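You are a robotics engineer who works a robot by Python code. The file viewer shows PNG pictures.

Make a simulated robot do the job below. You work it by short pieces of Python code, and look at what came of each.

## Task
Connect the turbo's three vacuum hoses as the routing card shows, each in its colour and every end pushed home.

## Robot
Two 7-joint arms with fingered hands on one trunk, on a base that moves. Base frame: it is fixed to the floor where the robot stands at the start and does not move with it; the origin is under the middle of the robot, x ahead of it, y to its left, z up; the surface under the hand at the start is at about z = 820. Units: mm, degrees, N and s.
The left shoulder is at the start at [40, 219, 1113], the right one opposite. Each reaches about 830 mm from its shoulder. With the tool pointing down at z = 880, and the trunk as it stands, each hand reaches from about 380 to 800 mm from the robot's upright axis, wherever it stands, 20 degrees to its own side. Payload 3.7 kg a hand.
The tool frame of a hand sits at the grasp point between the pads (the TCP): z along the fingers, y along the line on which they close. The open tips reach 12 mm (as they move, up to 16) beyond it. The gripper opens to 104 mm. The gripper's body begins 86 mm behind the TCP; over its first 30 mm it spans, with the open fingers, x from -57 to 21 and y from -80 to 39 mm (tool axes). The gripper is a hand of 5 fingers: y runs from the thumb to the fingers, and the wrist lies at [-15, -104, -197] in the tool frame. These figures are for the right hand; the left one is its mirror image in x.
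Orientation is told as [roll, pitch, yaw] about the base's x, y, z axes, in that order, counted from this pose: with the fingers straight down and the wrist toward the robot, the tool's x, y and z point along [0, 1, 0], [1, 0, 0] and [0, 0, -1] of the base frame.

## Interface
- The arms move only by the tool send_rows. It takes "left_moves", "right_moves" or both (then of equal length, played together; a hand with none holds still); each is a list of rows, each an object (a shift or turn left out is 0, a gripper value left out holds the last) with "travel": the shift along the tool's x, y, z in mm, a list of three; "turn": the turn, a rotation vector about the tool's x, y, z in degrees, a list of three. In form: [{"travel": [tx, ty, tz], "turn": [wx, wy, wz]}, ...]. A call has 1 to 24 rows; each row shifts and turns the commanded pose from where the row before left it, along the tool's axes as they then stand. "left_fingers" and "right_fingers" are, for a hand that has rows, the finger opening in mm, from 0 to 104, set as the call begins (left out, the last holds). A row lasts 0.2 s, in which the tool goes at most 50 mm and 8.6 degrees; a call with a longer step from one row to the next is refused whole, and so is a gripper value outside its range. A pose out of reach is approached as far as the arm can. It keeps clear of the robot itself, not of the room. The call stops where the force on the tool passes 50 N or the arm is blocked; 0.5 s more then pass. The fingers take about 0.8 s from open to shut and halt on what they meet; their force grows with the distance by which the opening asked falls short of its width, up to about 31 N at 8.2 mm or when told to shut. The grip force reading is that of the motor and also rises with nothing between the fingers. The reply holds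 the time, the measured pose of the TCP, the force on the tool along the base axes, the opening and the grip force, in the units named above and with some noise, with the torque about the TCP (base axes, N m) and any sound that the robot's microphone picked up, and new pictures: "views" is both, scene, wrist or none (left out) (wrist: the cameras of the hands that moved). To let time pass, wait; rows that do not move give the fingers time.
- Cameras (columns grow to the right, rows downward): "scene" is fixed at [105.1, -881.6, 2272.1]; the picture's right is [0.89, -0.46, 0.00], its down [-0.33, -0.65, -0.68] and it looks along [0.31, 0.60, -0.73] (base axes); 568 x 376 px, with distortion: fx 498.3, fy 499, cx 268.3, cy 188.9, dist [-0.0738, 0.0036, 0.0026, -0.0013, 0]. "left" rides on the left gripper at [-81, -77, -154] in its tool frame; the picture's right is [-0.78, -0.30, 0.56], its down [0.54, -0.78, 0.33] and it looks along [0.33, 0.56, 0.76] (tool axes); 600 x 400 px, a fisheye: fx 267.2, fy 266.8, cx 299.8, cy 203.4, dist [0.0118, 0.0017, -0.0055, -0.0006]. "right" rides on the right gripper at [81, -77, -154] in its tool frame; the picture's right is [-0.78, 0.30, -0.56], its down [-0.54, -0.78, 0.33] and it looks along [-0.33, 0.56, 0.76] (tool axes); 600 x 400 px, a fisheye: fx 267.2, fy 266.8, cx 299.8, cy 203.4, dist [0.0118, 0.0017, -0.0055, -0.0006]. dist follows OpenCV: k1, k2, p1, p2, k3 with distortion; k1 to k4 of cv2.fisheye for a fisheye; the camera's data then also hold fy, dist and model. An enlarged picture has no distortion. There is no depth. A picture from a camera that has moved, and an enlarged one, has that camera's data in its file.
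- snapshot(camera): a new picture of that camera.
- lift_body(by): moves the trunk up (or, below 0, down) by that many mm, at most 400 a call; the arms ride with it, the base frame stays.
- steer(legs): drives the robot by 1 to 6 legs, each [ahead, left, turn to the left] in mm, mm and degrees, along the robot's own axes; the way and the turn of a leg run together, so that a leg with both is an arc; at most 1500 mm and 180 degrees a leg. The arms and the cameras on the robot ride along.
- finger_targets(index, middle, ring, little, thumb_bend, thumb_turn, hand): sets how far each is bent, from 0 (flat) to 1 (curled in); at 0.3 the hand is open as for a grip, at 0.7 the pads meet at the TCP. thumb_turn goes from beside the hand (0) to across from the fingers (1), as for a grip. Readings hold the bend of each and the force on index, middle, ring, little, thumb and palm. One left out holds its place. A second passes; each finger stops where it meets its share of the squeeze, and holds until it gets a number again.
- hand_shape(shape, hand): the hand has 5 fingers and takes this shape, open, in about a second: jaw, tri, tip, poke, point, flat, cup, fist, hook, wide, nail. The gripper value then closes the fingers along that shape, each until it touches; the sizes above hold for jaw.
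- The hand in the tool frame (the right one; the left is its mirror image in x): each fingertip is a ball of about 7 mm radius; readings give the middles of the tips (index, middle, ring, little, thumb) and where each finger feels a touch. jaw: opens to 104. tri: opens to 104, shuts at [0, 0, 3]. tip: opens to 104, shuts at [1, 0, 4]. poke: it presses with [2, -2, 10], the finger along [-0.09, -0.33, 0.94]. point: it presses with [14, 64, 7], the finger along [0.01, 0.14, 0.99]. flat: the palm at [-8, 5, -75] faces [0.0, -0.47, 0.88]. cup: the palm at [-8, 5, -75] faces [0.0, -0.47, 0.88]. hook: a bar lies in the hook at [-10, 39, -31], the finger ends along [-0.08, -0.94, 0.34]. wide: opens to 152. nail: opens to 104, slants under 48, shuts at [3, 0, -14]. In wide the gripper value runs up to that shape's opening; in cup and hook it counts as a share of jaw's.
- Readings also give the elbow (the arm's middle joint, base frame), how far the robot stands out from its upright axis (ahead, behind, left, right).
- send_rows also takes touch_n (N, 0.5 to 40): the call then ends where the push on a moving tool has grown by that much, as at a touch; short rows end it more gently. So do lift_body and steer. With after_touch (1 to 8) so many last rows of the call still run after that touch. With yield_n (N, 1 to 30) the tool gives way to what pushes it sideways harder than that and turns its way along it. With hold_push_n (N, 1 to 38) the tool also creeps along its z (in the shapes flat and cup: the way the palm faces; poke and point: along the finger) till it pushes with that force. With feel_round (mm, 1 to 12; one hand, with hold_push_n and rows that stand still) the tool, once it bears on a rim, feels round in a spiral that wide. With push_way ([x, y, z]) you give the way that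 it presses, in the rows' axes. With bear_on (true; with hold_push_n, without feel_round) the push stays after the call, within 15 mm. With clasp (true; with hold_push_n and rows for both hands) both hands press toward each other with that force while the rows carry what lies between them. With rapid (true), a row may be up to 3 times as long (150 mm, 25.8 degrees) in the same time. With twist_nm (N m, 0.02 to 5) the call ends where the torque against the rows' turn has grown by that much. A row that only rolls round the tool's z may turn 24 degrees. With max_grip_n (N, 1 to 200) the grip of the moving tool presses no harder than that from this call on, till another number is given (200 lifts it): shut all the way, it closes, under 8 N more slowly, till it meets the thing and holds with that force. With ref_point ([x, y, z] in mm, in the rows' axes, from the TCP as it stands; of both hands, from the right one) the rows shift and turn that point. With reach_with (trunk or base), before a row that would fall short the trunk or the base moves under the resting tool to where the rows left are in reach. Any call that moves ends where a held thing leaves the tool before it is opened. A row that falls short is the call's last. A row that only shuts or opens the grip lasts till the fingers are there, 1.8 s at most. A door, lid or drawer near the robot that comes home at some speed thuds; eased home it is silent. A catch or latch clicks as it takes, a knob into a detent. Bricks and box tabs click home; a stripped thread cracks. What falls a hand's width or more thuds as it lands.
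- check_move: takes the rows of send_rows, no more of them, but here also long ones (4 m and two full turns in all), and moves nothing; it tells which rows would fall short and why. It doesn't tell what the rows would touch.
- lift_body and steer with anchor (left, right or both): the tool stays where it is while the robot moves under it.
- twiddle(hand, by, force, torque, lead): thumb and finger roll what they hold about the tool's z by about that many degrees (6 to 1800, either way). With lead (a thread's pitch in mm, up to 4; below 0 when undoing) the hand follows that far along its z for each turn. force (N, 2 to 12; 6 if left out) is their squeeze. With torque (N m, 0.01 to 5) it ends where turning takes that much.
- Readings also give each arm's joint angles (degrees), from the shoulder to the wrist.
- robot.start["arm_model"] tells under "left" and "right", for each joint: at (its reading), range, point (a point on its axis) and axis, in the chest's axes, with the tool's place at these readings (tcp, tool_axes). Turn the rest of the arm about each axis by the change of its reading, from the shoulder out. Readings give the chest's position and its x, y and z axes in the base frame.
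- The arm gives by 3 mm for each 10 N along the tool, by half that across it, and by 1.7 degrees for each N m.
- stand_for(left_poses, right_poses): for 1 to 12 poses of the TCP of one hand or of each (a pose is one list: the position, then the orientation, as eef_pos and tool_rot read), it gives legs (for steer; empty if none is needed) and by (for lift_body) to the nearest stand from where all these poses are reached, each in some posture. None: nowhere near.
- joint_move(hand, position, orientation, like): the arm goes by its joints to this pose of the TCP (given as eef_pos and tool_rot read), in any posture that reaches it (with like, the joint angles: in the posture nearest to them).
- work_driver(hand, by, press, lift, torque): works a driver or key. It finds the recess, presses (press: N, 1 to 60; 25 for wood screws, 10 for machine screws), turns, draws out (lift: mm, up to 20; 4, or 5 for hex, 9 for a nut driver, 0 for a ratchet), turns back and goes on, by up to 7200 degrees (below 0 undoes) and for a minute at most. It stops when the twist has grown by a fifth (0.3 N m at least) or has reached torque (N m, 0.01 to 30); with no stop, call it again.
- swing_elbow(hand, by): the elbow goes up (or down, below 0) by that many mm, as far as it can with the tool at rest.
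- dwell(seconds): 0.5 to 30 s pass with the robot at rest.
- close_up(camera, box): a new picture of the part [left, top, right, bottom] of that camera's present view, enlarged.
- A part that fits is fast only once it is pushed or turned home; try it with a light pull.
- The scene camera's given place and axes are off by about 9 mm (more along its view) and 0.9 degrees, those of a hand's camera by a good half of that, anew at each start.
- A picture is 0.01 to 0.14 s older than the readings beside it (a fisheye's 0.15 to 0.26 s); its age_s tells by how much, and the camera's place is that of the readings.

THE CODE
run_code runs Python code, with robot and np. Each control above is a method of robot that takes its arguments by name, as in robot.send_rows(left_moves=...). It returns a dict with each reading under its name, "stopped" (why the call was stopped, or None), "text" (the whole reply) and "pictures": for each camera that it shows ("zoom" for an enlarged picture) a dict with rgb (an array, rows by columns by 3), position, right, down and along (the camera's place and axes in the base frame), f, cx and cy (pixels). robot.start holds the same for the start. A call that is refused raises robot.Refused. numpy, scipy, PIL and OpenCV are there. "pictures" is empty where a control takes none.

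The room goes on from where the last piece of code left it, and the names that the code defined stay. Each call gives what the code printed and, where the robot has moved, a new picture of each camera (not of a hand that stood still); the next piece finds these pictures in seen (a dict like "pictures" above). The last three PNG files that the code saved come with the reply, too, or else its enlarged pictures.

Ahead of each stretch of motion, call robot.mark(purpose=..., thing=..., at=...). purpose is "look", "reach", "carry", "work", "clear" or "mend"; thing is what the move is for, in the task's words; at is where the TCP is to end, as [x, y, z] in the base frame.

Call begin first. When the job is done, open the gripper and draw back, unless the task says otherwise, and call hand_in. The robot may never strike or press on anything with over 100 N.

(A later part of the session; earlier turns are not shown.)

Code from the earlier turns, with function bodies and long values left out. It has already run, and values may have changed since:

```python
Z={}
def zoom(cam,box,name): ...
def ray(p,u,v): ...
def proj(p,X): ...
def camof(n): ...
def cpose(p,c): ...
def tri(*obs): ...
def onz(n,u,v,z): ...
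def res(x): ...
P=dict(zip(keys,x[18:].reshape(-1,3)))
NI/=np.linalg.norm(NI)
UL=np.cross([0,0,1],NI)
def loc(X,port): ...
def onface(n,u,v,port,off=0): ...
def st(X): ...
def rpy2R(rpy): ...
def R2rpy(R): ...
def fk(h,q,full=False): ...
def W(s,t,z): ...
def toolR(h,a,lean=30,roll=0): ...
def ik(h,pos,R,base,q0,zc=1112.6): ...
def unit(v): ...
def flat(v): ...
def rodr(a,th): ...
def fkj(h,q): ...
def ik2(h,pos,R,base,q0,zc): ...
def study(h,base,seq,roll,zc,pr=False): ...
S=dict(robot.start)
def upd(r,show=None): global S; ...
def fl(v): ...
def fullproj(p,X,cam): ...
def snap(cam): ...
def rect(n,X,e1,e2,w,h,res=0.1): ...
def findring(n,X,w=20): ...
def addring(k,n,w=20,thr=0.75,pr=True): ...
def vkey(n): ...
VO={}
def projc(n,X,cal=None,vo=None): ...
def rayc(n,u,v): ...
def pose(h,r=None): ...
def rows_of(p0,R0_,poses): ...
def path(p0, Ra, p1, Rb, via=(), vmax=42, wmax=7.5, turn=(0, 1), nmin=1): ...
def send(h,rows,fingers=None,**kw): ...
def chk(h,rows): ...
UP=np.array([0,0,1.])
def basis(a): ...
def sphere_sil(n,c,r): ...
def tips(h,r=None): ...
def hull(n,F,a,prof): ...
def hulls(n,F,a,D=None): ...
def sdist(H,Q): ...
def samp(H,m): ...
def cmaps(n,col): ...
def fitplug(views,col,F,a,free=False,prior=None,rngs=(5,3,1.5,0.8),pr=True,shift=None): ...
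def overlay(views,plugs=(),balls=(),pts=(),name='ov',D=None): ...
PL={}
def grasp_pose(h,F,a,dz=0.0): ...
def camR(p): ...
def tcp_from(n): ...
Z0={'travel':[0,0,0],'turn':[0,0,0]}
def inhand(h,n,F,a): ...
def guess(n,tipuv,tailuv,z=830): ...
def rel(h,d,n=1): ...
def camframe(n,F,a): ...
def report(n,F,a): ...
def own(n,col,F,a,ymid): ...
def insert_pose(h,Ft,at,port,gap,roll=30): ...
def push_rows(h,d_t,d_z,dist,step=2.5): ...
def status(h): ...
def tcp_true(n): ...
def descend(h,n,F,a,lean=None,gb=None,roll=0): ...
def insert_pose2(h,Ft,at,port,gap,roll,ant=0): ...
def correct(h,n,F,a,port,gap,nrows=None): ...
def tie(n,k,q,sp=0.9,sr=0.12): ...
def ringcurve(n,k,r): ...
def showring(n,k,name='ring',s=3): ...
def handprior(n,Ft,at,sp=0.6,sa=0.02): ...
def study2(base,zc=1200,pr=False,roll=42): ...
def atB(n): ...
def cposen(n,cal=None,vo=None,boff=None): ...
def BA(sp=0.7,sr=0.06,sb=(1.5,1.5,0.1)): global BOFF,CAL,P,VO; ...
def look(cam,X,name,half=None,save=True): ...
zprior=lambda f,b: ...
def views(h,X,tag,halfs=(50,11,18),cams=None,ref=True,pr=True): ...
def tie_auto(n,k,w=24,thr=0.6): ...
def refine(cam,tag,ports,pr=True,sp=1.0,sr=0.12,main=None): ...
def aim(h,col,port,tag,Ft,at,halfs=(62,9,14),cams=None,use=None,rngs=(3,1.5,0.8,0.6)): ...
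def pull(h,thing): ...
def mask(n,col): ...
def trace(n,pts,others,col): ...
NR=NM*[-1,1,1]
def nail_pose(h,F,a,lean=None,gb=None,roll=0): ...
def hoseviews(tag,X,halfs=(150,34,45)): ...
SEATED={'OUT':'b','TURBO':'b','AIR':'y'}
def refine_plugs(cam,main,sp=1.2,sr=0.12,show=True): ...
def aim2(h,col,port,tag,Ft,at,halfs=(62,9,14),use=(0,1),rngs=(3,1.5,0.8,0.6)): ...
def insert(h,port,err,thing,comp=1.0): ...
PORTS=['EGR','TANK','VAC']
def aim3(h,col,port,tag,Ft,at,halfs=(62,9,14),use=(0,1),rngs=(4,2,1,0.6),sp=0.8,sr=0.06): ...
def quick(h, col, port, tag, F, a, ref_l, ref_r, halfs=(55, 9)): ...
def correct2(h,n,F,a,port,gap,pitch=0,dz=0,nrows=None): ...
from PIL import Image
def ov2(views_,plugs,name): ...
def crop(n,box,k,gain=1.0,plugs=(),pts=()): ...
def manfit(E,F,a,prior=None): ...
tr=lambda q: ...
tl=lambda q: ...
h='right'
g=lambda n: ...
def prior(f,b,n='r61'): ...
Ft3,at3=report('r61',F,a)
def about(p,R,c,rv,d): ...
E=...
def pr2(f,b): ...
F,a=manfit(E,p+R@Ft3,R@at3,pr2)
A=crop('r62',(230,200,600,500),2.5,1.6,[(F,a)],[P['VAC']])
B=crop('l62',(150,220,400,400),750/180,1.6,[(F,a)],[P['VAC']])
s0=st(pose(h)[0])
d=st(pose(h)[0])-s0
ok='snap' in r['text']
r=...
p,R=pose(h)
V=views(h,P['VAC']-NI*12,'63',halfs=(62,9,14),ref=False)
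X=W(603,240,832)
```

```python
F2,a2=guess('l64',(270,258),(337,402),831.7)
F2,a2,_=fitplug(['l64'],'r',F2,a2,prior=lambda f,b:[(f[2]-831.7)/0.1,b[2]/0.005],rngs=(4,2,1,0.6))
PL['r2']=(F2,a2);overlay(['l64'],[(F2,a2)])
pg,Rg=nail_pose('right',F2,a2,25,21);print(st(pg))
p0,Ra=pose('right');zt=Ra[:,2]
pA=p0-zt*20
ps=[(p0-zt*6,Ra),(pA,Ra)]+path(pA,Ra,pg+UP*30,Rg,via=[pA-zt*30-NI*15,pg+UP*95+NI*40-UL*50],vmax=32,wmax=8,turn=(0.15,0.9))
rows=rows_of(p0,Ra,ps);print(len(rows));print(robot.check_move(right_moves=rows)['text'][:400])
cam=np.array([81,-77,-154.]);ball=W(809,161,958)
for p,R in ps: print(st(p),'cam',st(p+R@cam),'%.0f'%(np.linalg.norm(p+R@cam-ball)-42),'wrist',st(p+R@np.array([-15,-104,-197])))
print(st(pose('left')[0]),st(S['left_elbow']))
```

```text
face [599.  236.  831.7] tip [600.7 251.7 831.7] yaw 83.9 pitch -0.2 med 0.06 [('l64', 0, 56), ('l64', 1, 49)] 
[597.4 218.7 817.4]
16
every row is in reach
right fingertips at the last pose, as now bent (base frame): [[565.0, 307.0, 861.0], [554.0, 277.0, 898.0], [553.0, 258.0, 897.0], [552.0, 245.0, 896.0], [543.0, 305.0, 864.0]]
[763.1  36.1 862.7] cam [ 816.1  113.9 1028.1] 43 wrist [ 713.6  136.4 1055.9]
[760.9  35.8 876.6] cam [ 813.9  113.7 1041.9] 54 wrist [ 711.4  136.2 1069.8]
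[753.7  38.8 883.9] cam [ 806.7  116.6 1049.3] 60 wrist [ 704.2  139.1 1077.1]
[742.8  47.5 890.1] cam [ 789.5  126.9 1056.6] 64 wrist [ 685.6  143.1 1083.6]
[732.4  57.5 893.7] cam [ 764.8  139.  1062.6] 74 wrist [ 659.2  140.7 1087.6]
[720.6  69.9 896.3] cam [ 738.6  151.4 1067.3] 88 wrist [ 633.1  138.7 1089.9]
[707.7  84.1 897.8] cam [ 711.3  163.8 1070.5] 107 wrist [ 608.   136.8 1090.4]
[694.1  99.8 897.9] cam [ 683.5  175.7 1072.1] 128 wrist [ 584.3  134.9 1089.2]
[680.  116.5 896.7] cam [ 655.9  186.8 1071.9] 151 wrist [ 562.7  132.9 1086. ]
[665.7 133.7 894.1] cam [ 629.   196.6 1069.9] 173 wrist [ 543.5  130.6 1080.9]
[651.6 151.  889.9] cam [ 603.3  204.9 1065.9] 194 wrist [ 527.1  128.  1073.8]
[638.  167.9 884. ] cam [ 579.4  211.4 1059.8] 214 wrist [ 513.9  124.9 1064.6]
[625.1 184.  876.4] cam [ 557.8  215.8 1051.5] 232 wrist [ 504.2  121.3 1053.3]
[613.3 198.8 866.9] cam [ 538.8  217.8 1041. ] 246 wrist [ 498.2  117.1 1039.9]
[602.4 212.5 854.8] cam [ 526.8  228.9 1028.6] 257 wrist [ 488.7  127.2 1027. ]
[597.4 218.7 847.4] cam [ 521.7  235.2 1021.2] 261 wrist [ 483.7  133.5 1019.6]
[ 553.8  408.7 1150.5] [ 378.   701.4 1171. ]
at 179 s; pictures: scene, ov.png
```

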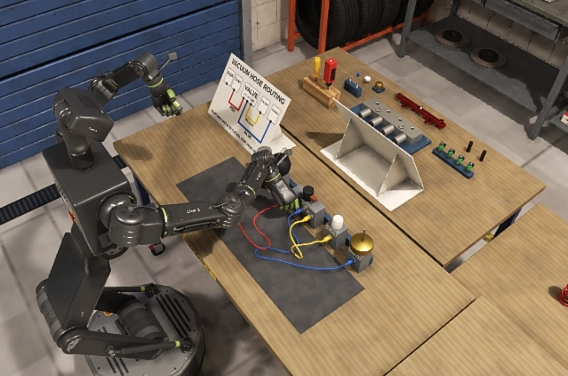

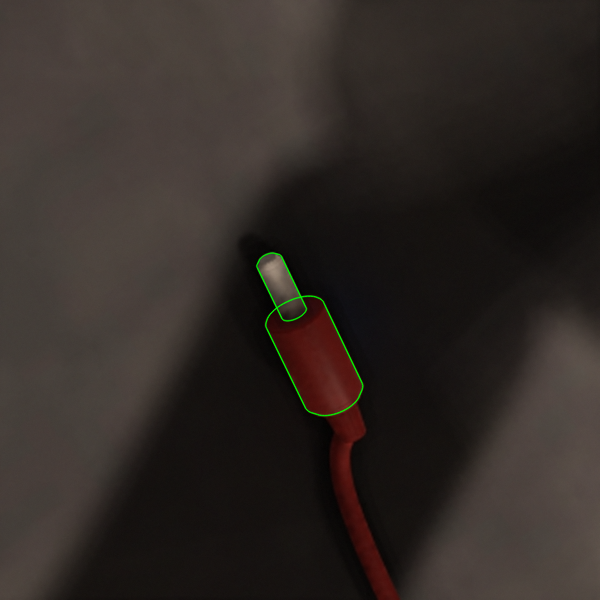

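```python
robot.mark(purpose='clear',thing='red hose end in VALVE VAC',at=fl(pA))
r=send('right',[Z0]+rows[:2],fingers=18,max_grip_n=8);status('right')
robot.mark(purpose='reach',thing='other end of the red hose',at=fl(pg))
r=send('right',rows[2:]+[Z0],fingers=26);status('right')
PORTS=['EGR','TANK']
V=views('right',F2-5*a2,'65',halfs=(62,14,14));overlay(V,[(F2,a2)])
```

```text
t 182.2 stopped None | pos [743.7 153.3 877.1] st [758.3  38.8 877.1] rot [8.8, 0.4, -78.9] F [-1.5, -0.5, -0.1] w 19.3 g 0.0 ff [0.1, 0.0, 0.0, 0.1, 0.1, 0.0] q [71.2, 12.0, -76.7, 52.5, 35.4, -101.1, 127.0] el [ 465.4  -27.6 1098.9]
F st [-1.6 -0.3 -0.1] M [0.03, 0.0, -0.01] [2.0, 17.1, -12.4] [1.9, -16.3, -14.8] None []
t 185.3 stopped None | pos [553.8 308.3 847.6] st [594.1 220.8 847.6] rot [25.0, -0.4, 2.6] F [0.3, 0.5, 0.0] w 26.1 g 0.1 ff [0.0, 0.0, 0.1, 0.1, 0.0, 0.0] q [58.7, 34.8, -88.1, 112.4, 20.2, -62.7, 104.2] el [ 401.6 -143.3 1052.5]
F st [0.4 0.4 0. ] M [0.03, -0.05, -0.07] [2.9, 21.3, -14.0] [1.8, -20.3, -14.9] None []
right [('EGR', 0.89), ('TANK', 0.89)] vo [ 0.33 -1.76 -0.68  0.09  0.06 -0.05] cost 1.8
left [('EGR', 0.9), ('TANK', 0.93)] vo [-0.28 -0.36  0.05  0.04 -0.04 -0.01] cost 0.3
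at 185 s; pictures: scene, right, ov.png
```

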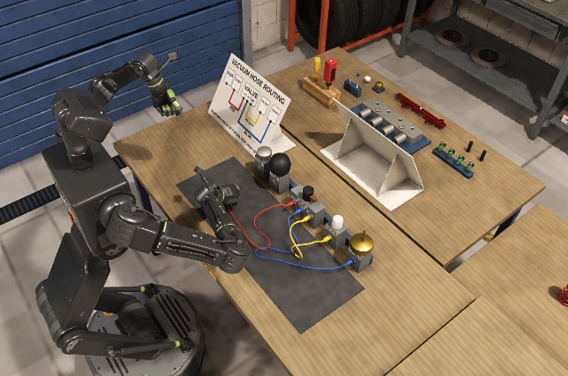

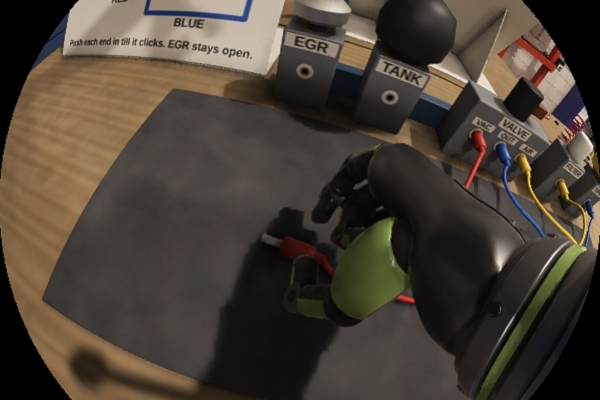

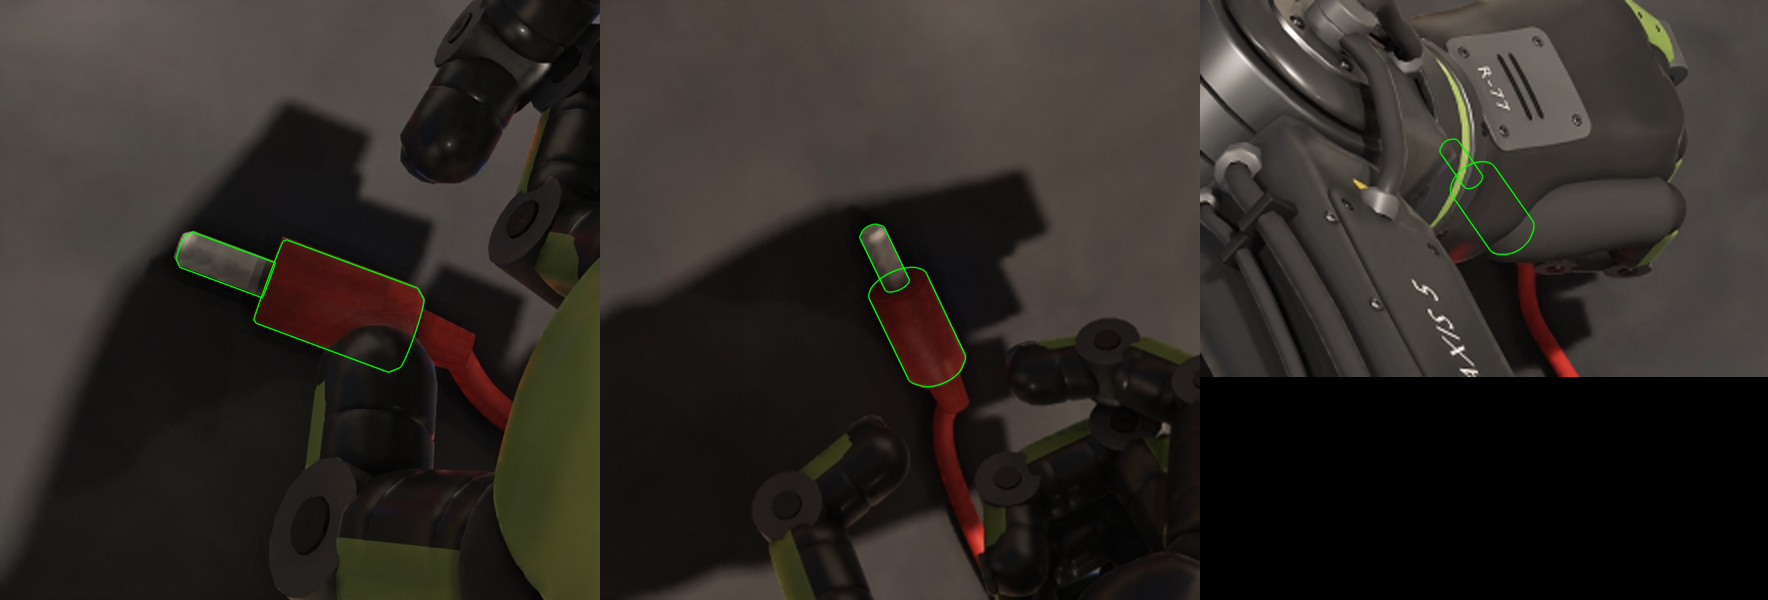

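```python
F2,a2,_=fitplug(V[:2],'r',F2,a2,rngs=(2,1,0.6))
Vv=[]
for cam,hf in [('right',25),('left',9),('scene',9)]:
    look(cam,P['VAC']-NI*10,cam[0]+'65v',half=hf,save=False);Vv.append(cam[0]+'65v')
Fv,av,_=fitplug(Vv[:2],'r',P['VAC'],NI,rngs=(2,1,0.6));print('VAC face - port',st(Fv)-st(P['VAC']))
overlay(Vv,[(P['VAC'],NI)],name='v')
Image.fromarray(np.hstack([np.pad(crop(n,(0,0,600,600),1,1.4),((0,600-Z[n]['rgb'].shape[0]),(0,0),(0,0))) for n in Vv])).save('w.png')
look('right',P['TANK']+UP*40,'rT',half=75)
```

```text
face [598.9 236.3 832.4] tip [600.6 252.  832.3] yaw 83.9 pitch -0.3 med 0.03 [('r65', 0, 43), ('r65', 1, 56), ('l65', 0, 56), ('l65', 1, 49)] 
face [784.6  36.4 871.8] tip [800.4  36.5 872.1] yaw 0.5 pitch 1.2 med 0.08 [('r65v', 0, 51), ('r65v', 1, 1), ('l65v', 0, 42)] 
VAC face - port [0.  0.5 0.1]
at 185 s; pictures: v.png, w.png, rT.png
```

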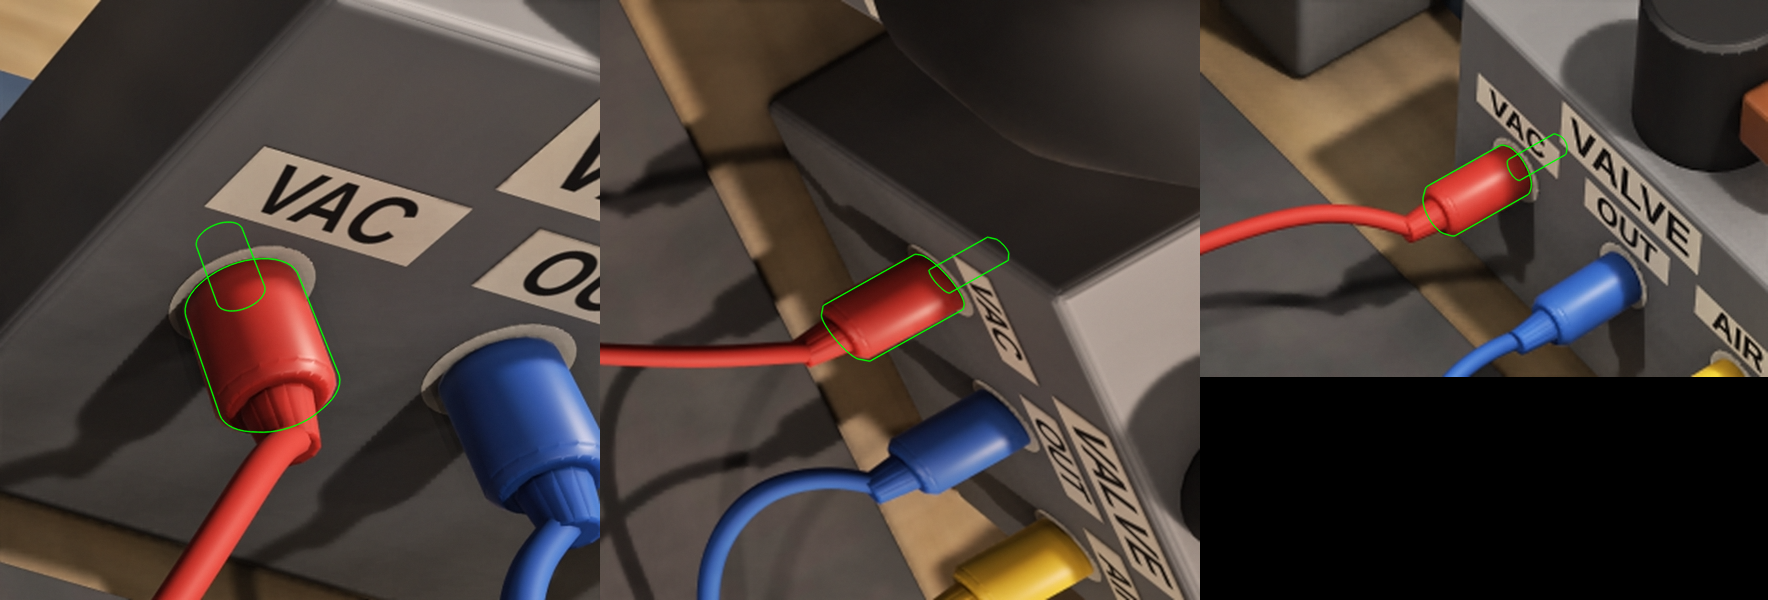

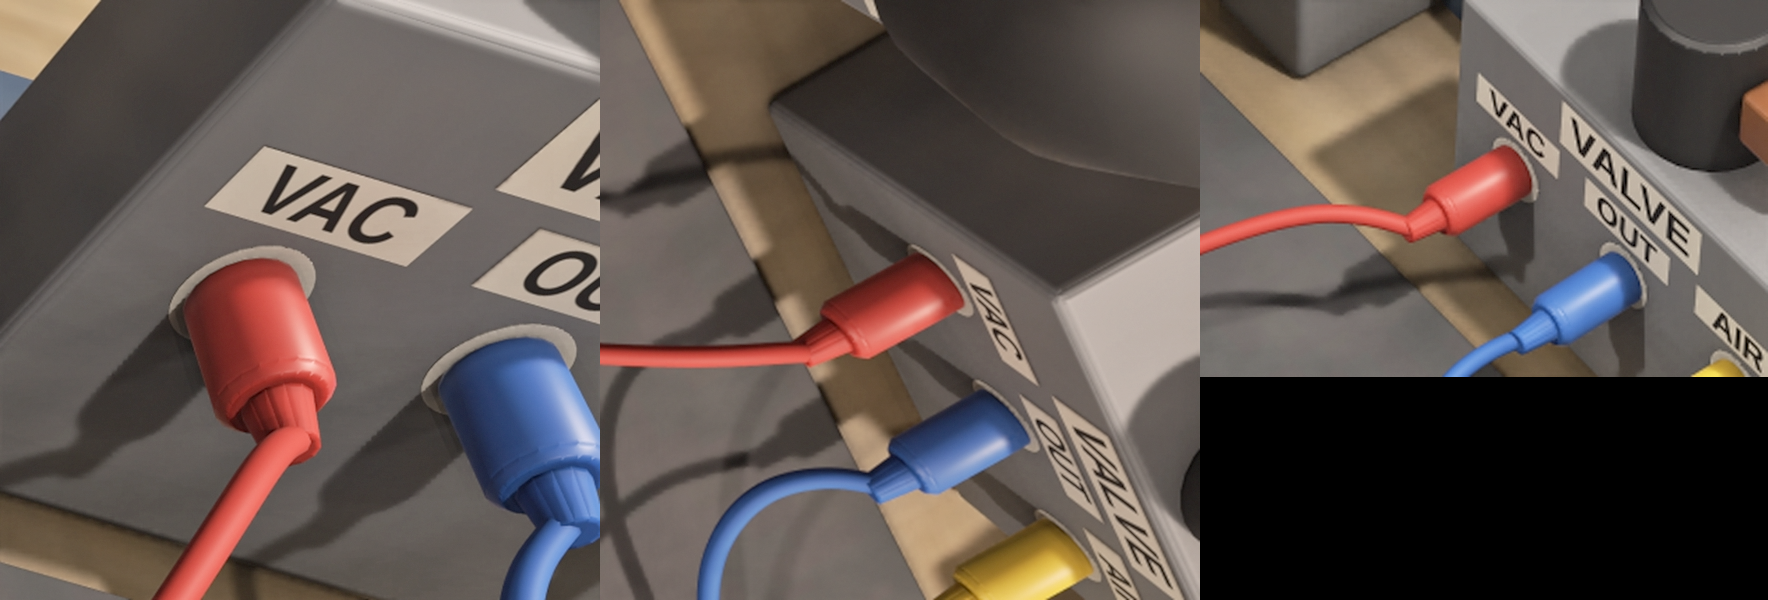

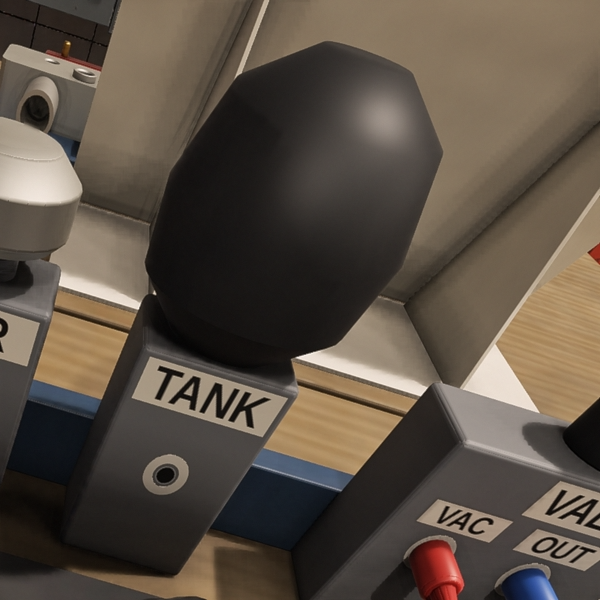

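```python
F,a=F2,a2;PL['r2']=(F,a);side=np.cross(UP,flat(a))
r=descend('right','r65',F,a,25,20)
V=views('right',F-8*a,'66',halfs=(55,12,18),cams=['right','left'],pr=False)
F,a,_=fitplug(V,'r',F,a);g,b=report('r66',F,a)
c=g-b*(g[0]-2.7)/b[0];print('axis at pinch',c,'GB',(g[0]-2.7)/b[0])
if abs(c[2]+13.8)<2.0 and 18<(g[0]-2.7)/b[0]<21.7 and abs(b[1])<0.15 and abs(c[1]+0.8)<3.5:
    r=send('right',[Z0],0,max_grip_n=8);status('right')
    V=views('right',F-8*a,'67',halfs=(55,12,18),cams=['right','left'],pr=False)
    F,a,_=fitplug(V,'r',F+side*(c[1]+0.8),a);Ft,at=report('r67',F,a)
T=tips('right');overlay(V,[(F,a)],[T[0],T[4]])
```

```text
true - read [1.2 0.9 3. ]
t 187.6 stopped stopped in row 7 (right hand): the force on the tool changed by as much as was asked; the commanded pose now lies on the row's line, as far along as the tool got | pos [557.  307.8 815.5] st [597.2 219.8 815.5] rot [25.1, 0.2, 3.0] F [-0.1, 0.1, 0.6] w 26.4 g 0.1 ff [0.6, 0.0, 0.0, 0.0, 0.2, 0.0] q [56.6, 34.2, -89.9, 107.9, 17.8, -58.0, 104.8] el [ 395.1 -143.1 1047.5]
F st [-0.1  0.1  0.6] M [0.02, 0.03, 0.0] [1.8, 20.2, -13.5] [1.8, -20.3, -14.9] [[-2.7, 17.9, -8.3], None, None, None, None] []
[array([616.9, 213.8, 828.4]), array([576.6, 217.2, 829.8])]
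face [599.1 235.7 832.1] tip [600.7 251.5 832. ] yaw 84.1 pitch -0.2 med 0.06 [('r66', 0, 61), ('r66', 1, 54), ('l66', 0, 54), ('l66', 1, 46)] 
   in tool: face [19.93  0.81 -5.7 ] axis [0.9  0.   0.43] lean 25.3 tip [34.39  0.85  1.15]
axis at pinch [  2.7    0.76 -13.86] GB 19.061596938709105
t 188.3 stopped None | pos [556.9 307.6 815.6] st [597.1 219.7 815.6] rot [25.1, 0.2, 3.0] F [-0.1, 0.2, 1.1] w 15.4 g 0.1 ff [0.9, 0.0, 0.0, 0.1, 0.3, 0.0] q [56.6, 34.2, -89.9, 107.9, 17.8, -58.0, 104.8] el [ 395.1 -143.1 1047.5]
F st [-0.1  0.2  1.1] M [-0.01, -0.01, -0.02] [2.4, 12.8, -14.0] [3.3, -16.0, -15.0] [[-1.1, 13.1, -10.6], None, None, None, [0.2, -13.0, -10.6]] []
face [599.  235.8 832.1] tip [600.7 251.5 832. ] yaw 83.9 pitch -0.3 med 0.05 [('r67', 0, 61), ('r67', 1, 56), ('l67', 0, 48), ('l67', 1, 47)] 
   in tool: face [20.05  0.93 -5.64] axis [0.9  0.01 0.43] lean 25.4 tip [34.5   1.03  1.23]
at 188 s; pictures: scene, right, ov.png
```

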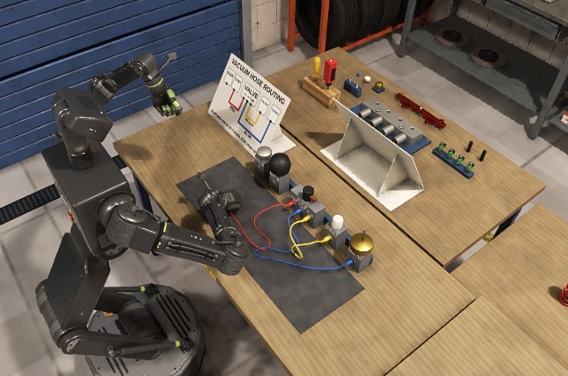

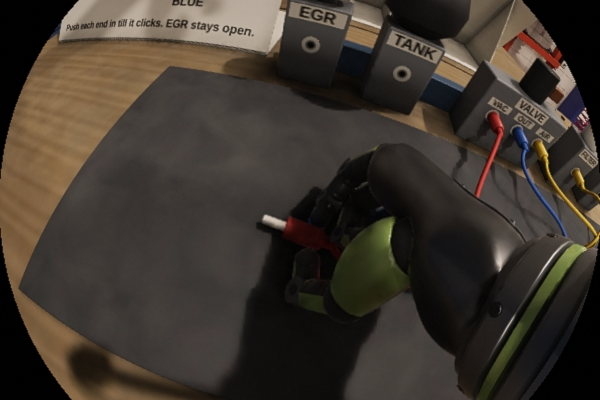

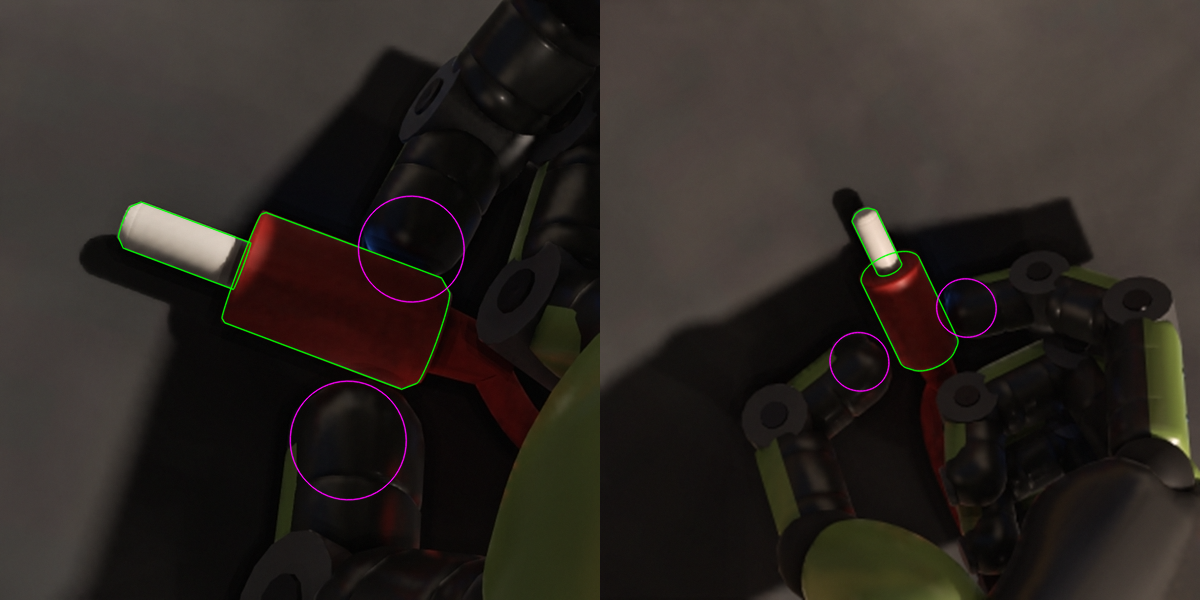

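```python
r=send('right',[Z0,Z0],0,max_grip_n=10);status('right')
V=views('right',F-8*a,'68',halfs=(55,12,18),cams=['right','left'],pr=False)
F,a,_=fitplug(V,'r',F-side*-0.0,a);Ft,at=report('r68',F,a)
T=tips('right');overlay(V,[(F,a)],[T[0],T[4]])
```

```text
t 189.2 stopped None | pos [557.  308.3 815.5] st [597.3 220.3 815.5] rot [25.1, 0.2, 3.0] F [0.9, -0.9, -0.6] w 10.8 g 4.7 ff [3.8, 0.1, 0.0, 0.0, 3.7, 0.0] q [56.6, 34.1, -89.9, 107.9, 17.8, -58.0, 104.8] el [ 395.1 -143.1 1047.5]
F st [ 0.8 -1.  -0.6] M [0.0, 0.0, -0.01] [2.8, 12.2, -14.2] [3.7, -14.3, -14.8] [[2.6, 6.4, -13.9], None, None, None, [2.9, -8.4, -15.3]] []
face [596.  236.6 832. ] tip [596.6 252.4 831.7] yaw 87.7 pitch -1.0 med 0.05 [('r68', 0, 51), ('r68', 1, 54), ('l68', 0, 35), ('l68', 1, 46)] 
   in tool: face [20.21 -2.41 -5.9 ] axis [ 0.9  -0.06  0.44] lean 26.0 tip [34.56 -3.37  1.13]
at 189 s; pictures: scene, right, ov.png
```

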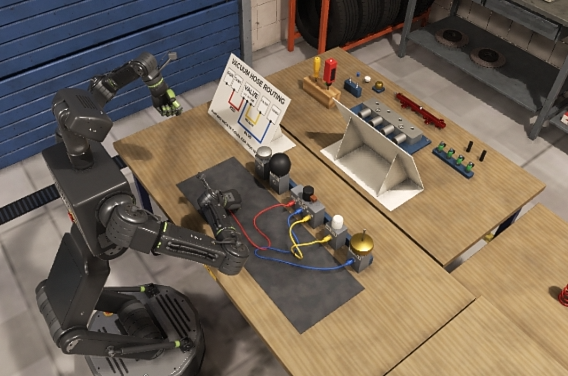

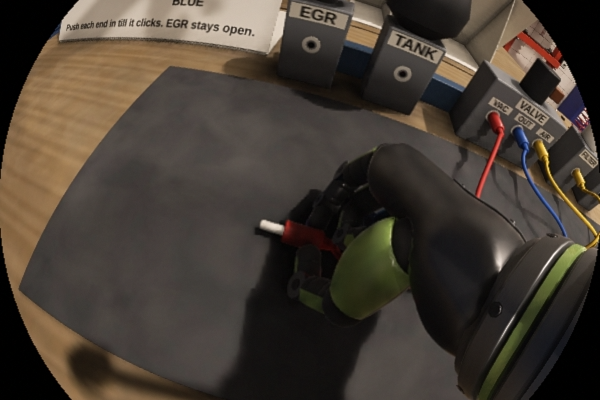

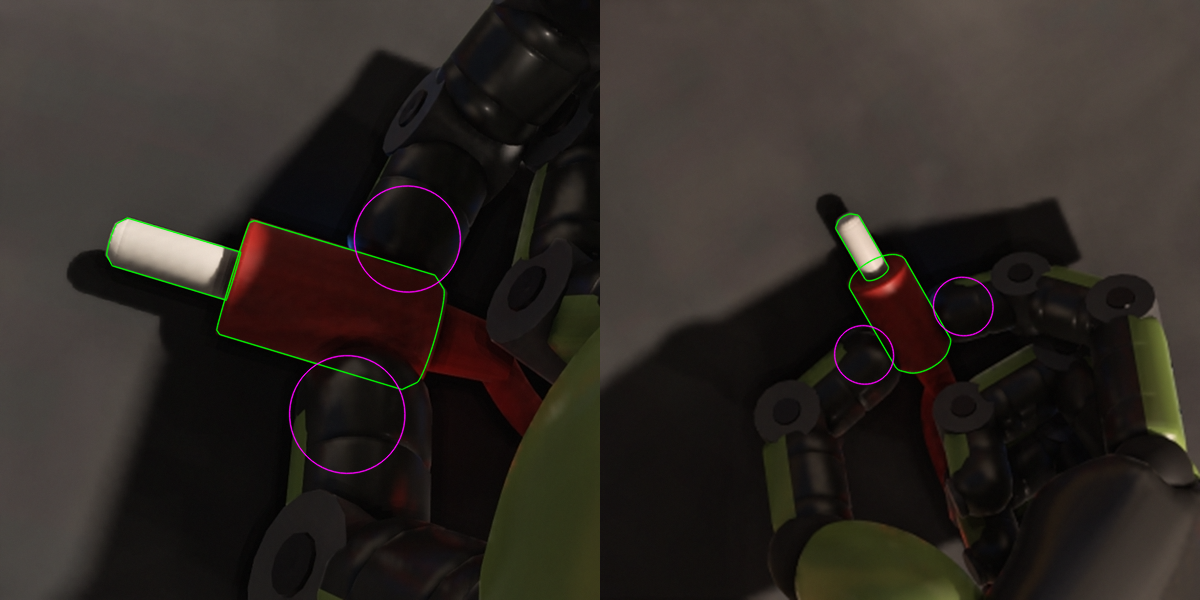

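```python
base=(131.8,240.5,-0.5)
for roll in (20,25,30,35,40,45):
    p1,R1=insert_pose('right',Ft,at,'TANK',-24,roll)
    q,e,el,m=ik2('right',p1,R1,base,[70,10,-80,50,35,-98,128],1200)
    ph,Rh=insert_pose('right',Ft,at,'TANK',-16,roll)
    bt=Rh.T@(ball-ph)
    p0,Ra=tcp_true('r68');ps=path(p0,Ra,p1,R1,via=[p0+UP*75,p1-NI*80+UP*20],turn=(0.12,0.8),vmax=30)
    t=robot.check_move(right_moves=rows_of(p0,Ra,ps))['text'][:120]
    print(roll,q.round(),round(e,1),el,round(m),'ball in tool',bt.round(),'|',t.split('\n')[0])
snap('left');look('left',W(660,80,840),'l68c',half=70)
```

```text
20 [ 64.   3. -67.  51.  30. -89. 149.] 0.0 [ 457.9   21.9 1071. ] 23 ball in tool [ 76. -33. -69.] | every row is in reach
25 [ 63.   5. -64.  54.  31. -88. 149.] 0.0 [ 454.3    9.6 1063.4] 23 ball in tool [ 75. -40. -66.] | every row is in reach
30 [ 61.   7. -60.  56.  32. -86. 148.] 0.0 [ 450.2   -1.6 1056.4] 24 ball in tool [ 73. -47. -63.] | every row is in reach
35 [ 60.   8. -57.  59.  34. -84. 147.] 0.0 [ 445.9  -12.1 1050.1] 25 ball in tool [ 71. -53. -60.] | every row is in reach
40 [ 58.  10. -55.  60.  37. -82. 147.] 0.0 [ 441.5  -22.2 1044.7] 25 ball in tool [ 68. -59. -56.] | every row is in reach
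45 [ 57.  12. -53.  61.  40. -79. 146.] 0.0 [ 437.3  -32.1 1040.3] 26 ball in tool [ 66. -65. -51.] | every row is in reach
at 189 s; pictures: scene, l68c.png
```

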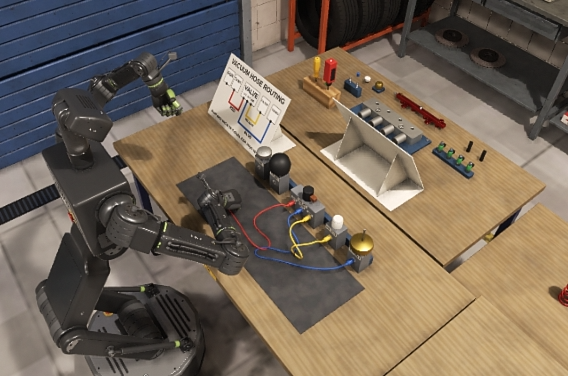

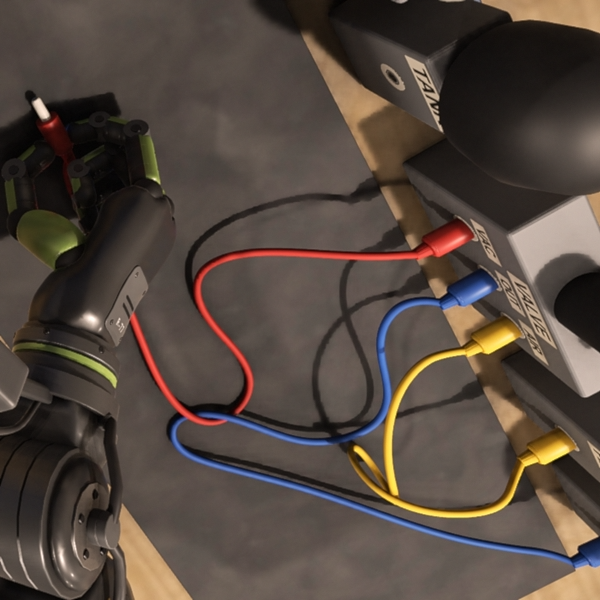

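```python
p1,R1,Fte,ate=insert_pose2('right',Ft,at,'TANK',15,28,0)
p0,Ra=tcp_true('r68');ps=path(p0,Ra,p1,R1,via=[p0+UP*85,p1-NI*55+UP*35+UL*15],turn=(0.12,0.85),vmax=24)
rows=rows_of(p0,Ra,ps);print([st(q+Q@NR).round().tolist() for q,Q in ps]);t=chk('right',rows)
assert 'every row is in reach' in t
robot.mark(purpose='carry',thing='other red hose end to TANK',at=fl(p1))
r=send('right',rows+[Z0,Z0],max_grip_n=20);status('right')
PORTS=['EGR','TANK']
F,a,Ft2,at2,V=aim2('right','r','TANK','69',Ft,at,halfs=(62,10,16),use=(0,1),rngs=(5,3,2,1,0.6))
```

```text
[[596.0, 217.0, 840.0], [599.0, 216.0, 857.0], [603.0, 213.0, 868.0], [608.0, 211.0, 877.0], [614.0, 208.0, 884.0], [622.0, 204.0, 889.0], [630.0, 200.0, 893.0], [639.0, 196.0, 896.0], [648.0, 192.0, 897.0], [658.0, 188.0, 897.0], [668.0, 183.0, 896.0], [679.0, 179.0, 895.0], [689.0, 175.0, 892.0], [700.0, 171.0, 888.0], [712.0, 166.0, 883.0], [727.0, 162.0, 875.0], [734.0, 160.0, 871.0]]
17 rows: every row is in reach
right fingertips at the last pose, as now bent (base frame): [[703.0, 258.0, 864.0], [676.0, 255.0, 898.0], [658.0, 256.0, 900.0], [646.0, 256.0, 901.0], [701.0, 280.0, 877.0]]
t 193.8 stopped None | pos [704.2 274.9 857.1] st [737.7 165.  857.1] rot [24.2, 27.9, -85.3] F [-0.8, 0.1, -0.5] w 8.6 g 8.9 ff [8.8, 0.0, 0.0, 0.0, 8.4, 0.0] q [58.2, 12.0, -62.7, 71.6, 31.9, -93.5, 154.6] el [ 441.8  -30.3 1038.8]
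F st [-0.8  0.2 -0.5] M [-0.01, 0.0, -0.01] [3.3, 11.5, -12.7] [2.3, -13.9, -14.8] [[2.9, 6.4, -14.4], None, None, None, [2.9, -8.3, -14.0]] []
right [('EGR', 0.88)] vo [-0.76  0.22 -0.43 -0.02 -0.03  0.01] cost 0.4
left [('EGR', 0.87), ('TANK', 0.97)] vo [-0.27 -0.29  0.03  0.03 -0.04 -0.01] cost 0.2
by hand pose: tip - port [-14.7  -0.9  -0.1]
face [753.4 162.1 872. ] tip [769.2 163.3 872.1] yaw 4.3 pitch 0.1 med 0.08 [('r69', 0, 38), ('r69', 1, 57), ('l69', 0, 16), ('l69', 1, 29)] 
tip - port [-15.2   2.5   0.4]
   in tool: face [19.44 -4.5  -5.59] axis [ 0.88 -0.13  0.47] lean 27.8 tip [33.45 -6.53  1.87]
at 194 s; pictures: scene, right, ov.png
```

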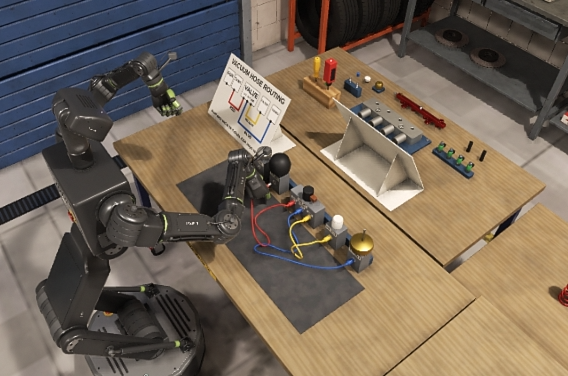

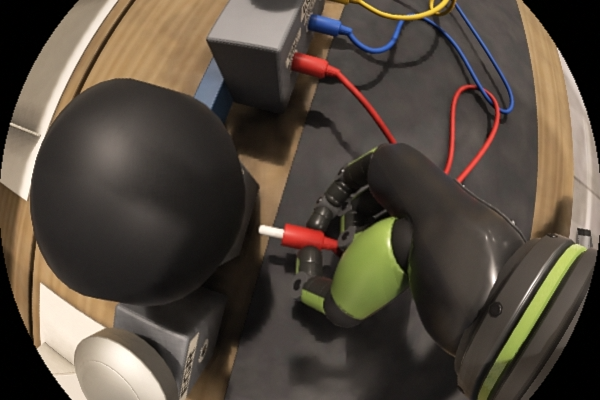

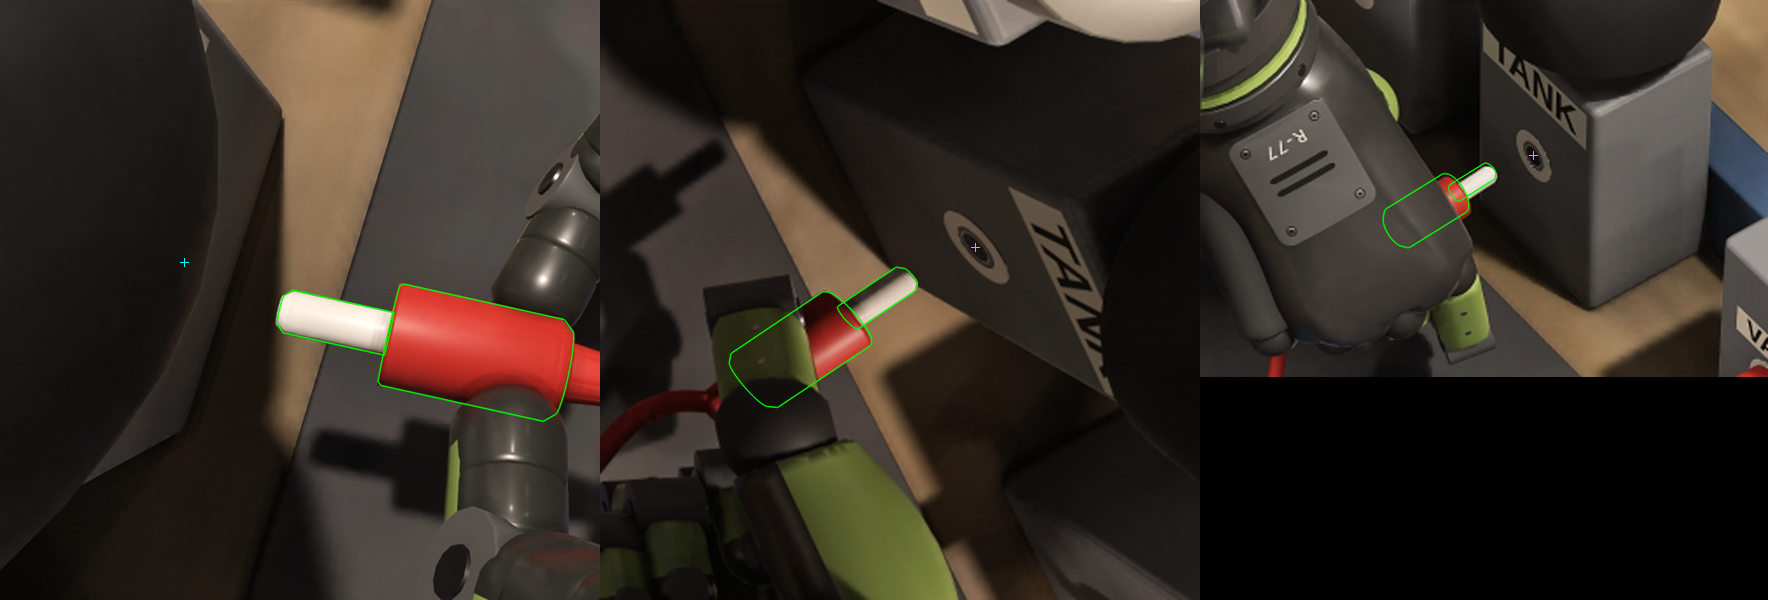

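```python
Ft,at=Ft2,at2
r=send('right',correct('right','r69',F,a,'TANK',5.5)+[Z0]);status('right')
p,R=pose('right');V=views('right',p+R@(Ft+12*at),'70',halfs=(62,9,12))
refine_plugs('right','r70',sp=0.8,sr=0.05,show=False)
p,R=tcp_true('r70');print('by hand pose',st(p+R@(Ft+16*at))-st(P['TANK']))
for use in ([0,1,2],[1,2]):
    F,a,_=fitplug([V[i] for i in use],'r',p+R@Ft,R@at,rngs=(2.5,1.5,0.8,0.6),prior=(None if len(use)==3 else (lambda f,b:(b-a)/0.01)));print('tip - port',st(F+16*a)-st(P['TANK']))
    if len(use)==3:Fb,ab=F,a;Ft2,at2=report(V[0],F,a)
overlay(V,[(Fb,ab)],pts=[P['TANK']])
```

```text
t 198.3 stopped None | pos [713.2 276.7 855.3] st [746.9 165.4 855.3] rot [23.9, 27.8, -89.6] F [-0.2, -0.7, 0.0] w 8.6 g 8.5 ff [8.6, 0.0, 0.0, 0.0, 8.6, 0.0] q [59.1, 9.5, -62.1, 66.9, 31.1, -93.8, 156.7] el [ 442.1  -15.4 1042.2]
F st [-0.3 -0.7  0. ] M [0.01, -0.02, 0.02] [3.3, 11.5, -12.7] [2.3, -13.9, -14.8] [[3.4, 5.7, -14.0], None, None, None, [2.9, -7.7, -13.8]] []
right no rings
left [('EGR', 0.87), ('TANK', 0.96)] vo [-0.36 -0.51 -0.09  0.05 -0.03 -0.01] cost 0.5
r70 vo [ 0.24 -2.06  1.9  -0.    0.   -0.01] [('OUT', 40), ('VAC', 41)] med 0.09934886263487845
by hand pose [-5.7 -3.1 -2.3]
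face [762.9 157.9 867.7] tip [778.8 158.  868. ] yaw 0.6 pitch 1.0 med 0.05 [('r70', 0, 38), ('r70', 1, 57), ('l70', 0, 9), ('l70', 1, 21), ('s70', 1, 2)] 
tip - port [-5.6 -2.8 -3.7]
   in tool: face [18.92 -3.86 -4.1 ] axis [ 0.88 -0.15  0.45] lean 27.0 tip [32.98 -6.21  3.16]
face [762.9 159.8 870.3] tip [778.8 159.9 870.6] yaw 0.7 pitch 1.1 med 0.03 [('l70', 0, 12), ('l70', 1, 23), ('s70', 0, 18), ('s70', 1, 50)] 
tip - port [-5.6 -0.9 -1.1]
at 199 s; pictures: scene, right, ov.png
```

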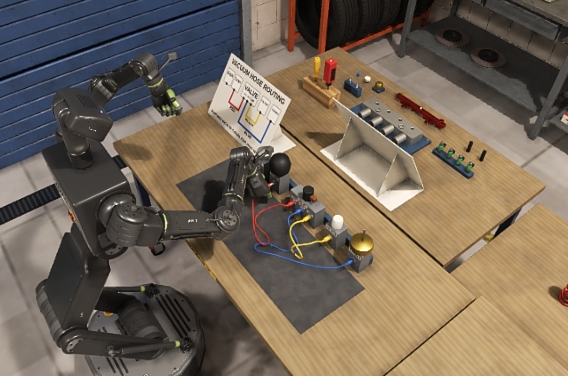

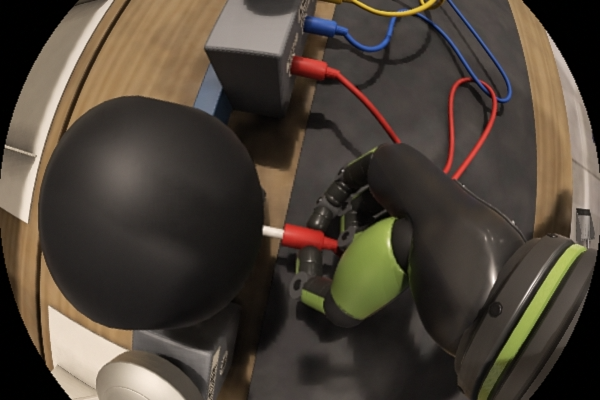

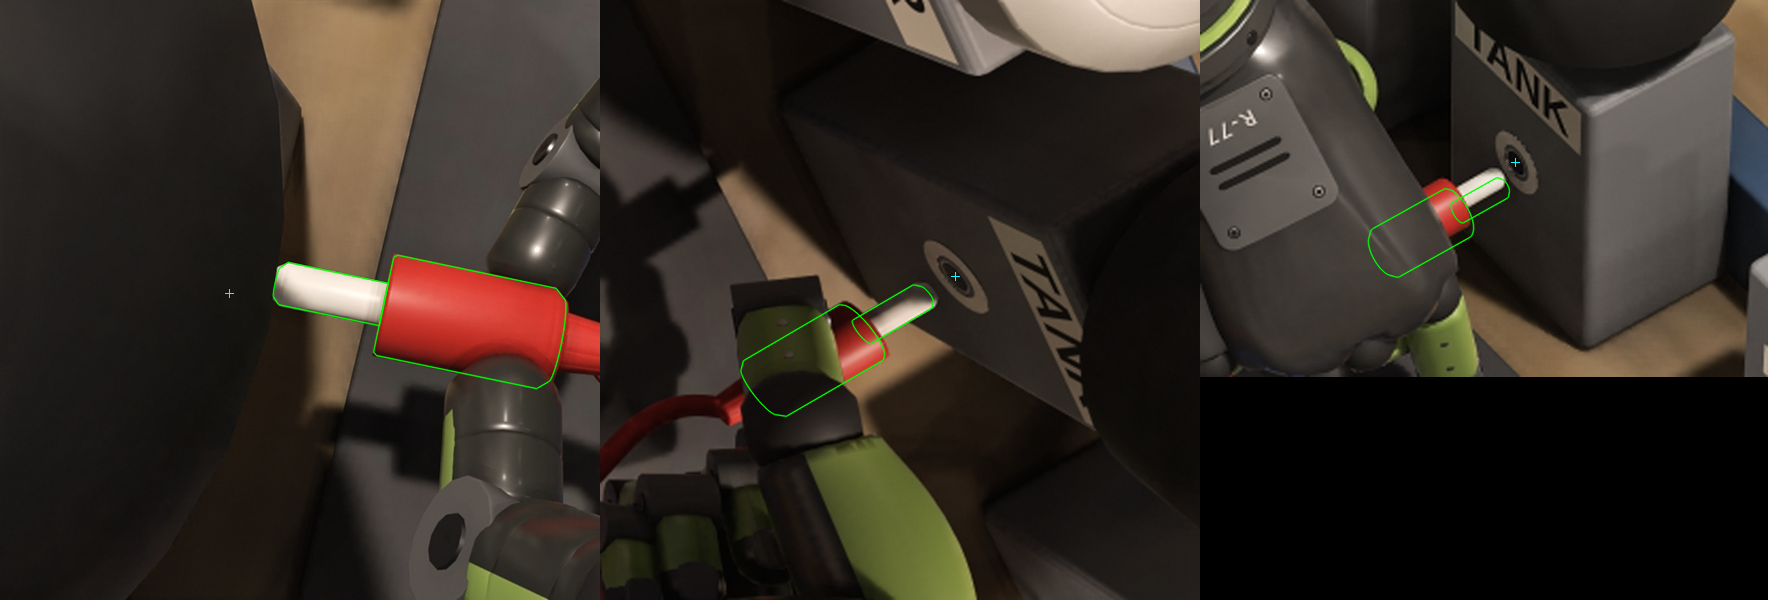

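```python
for n in ('l70','s70'):
    q,sc,ab_=findring(n,P['TANK'],16);print(n,q,sc,projc(n,P['TANK']))
A=crop('l70',(220,190,460,430),3,1.5,[(F,a)],[P['TANK']]);B=crop('s70',(200,100,380,280),4,1.5,[(F,a)],[P['TANK']])
Image.fromarray(np.hstack([A,B])).save('c.png')
VO.pop(vkey('r70'));p,R=tcp_true('r70');print('unrefined hand pose',st(p+R@(Ft+16*at))-st(P['TANK']))
```

```text
l70 [354.92 276.43] 0.9564996957778931 [354.9  276.26]
s70 [316.07 162.47] 0.64200758934021 [315.06 161.57]
unrefined hand pose [-5.9 -0.9 -0.7]
at 199 s; pictures: c.png
```

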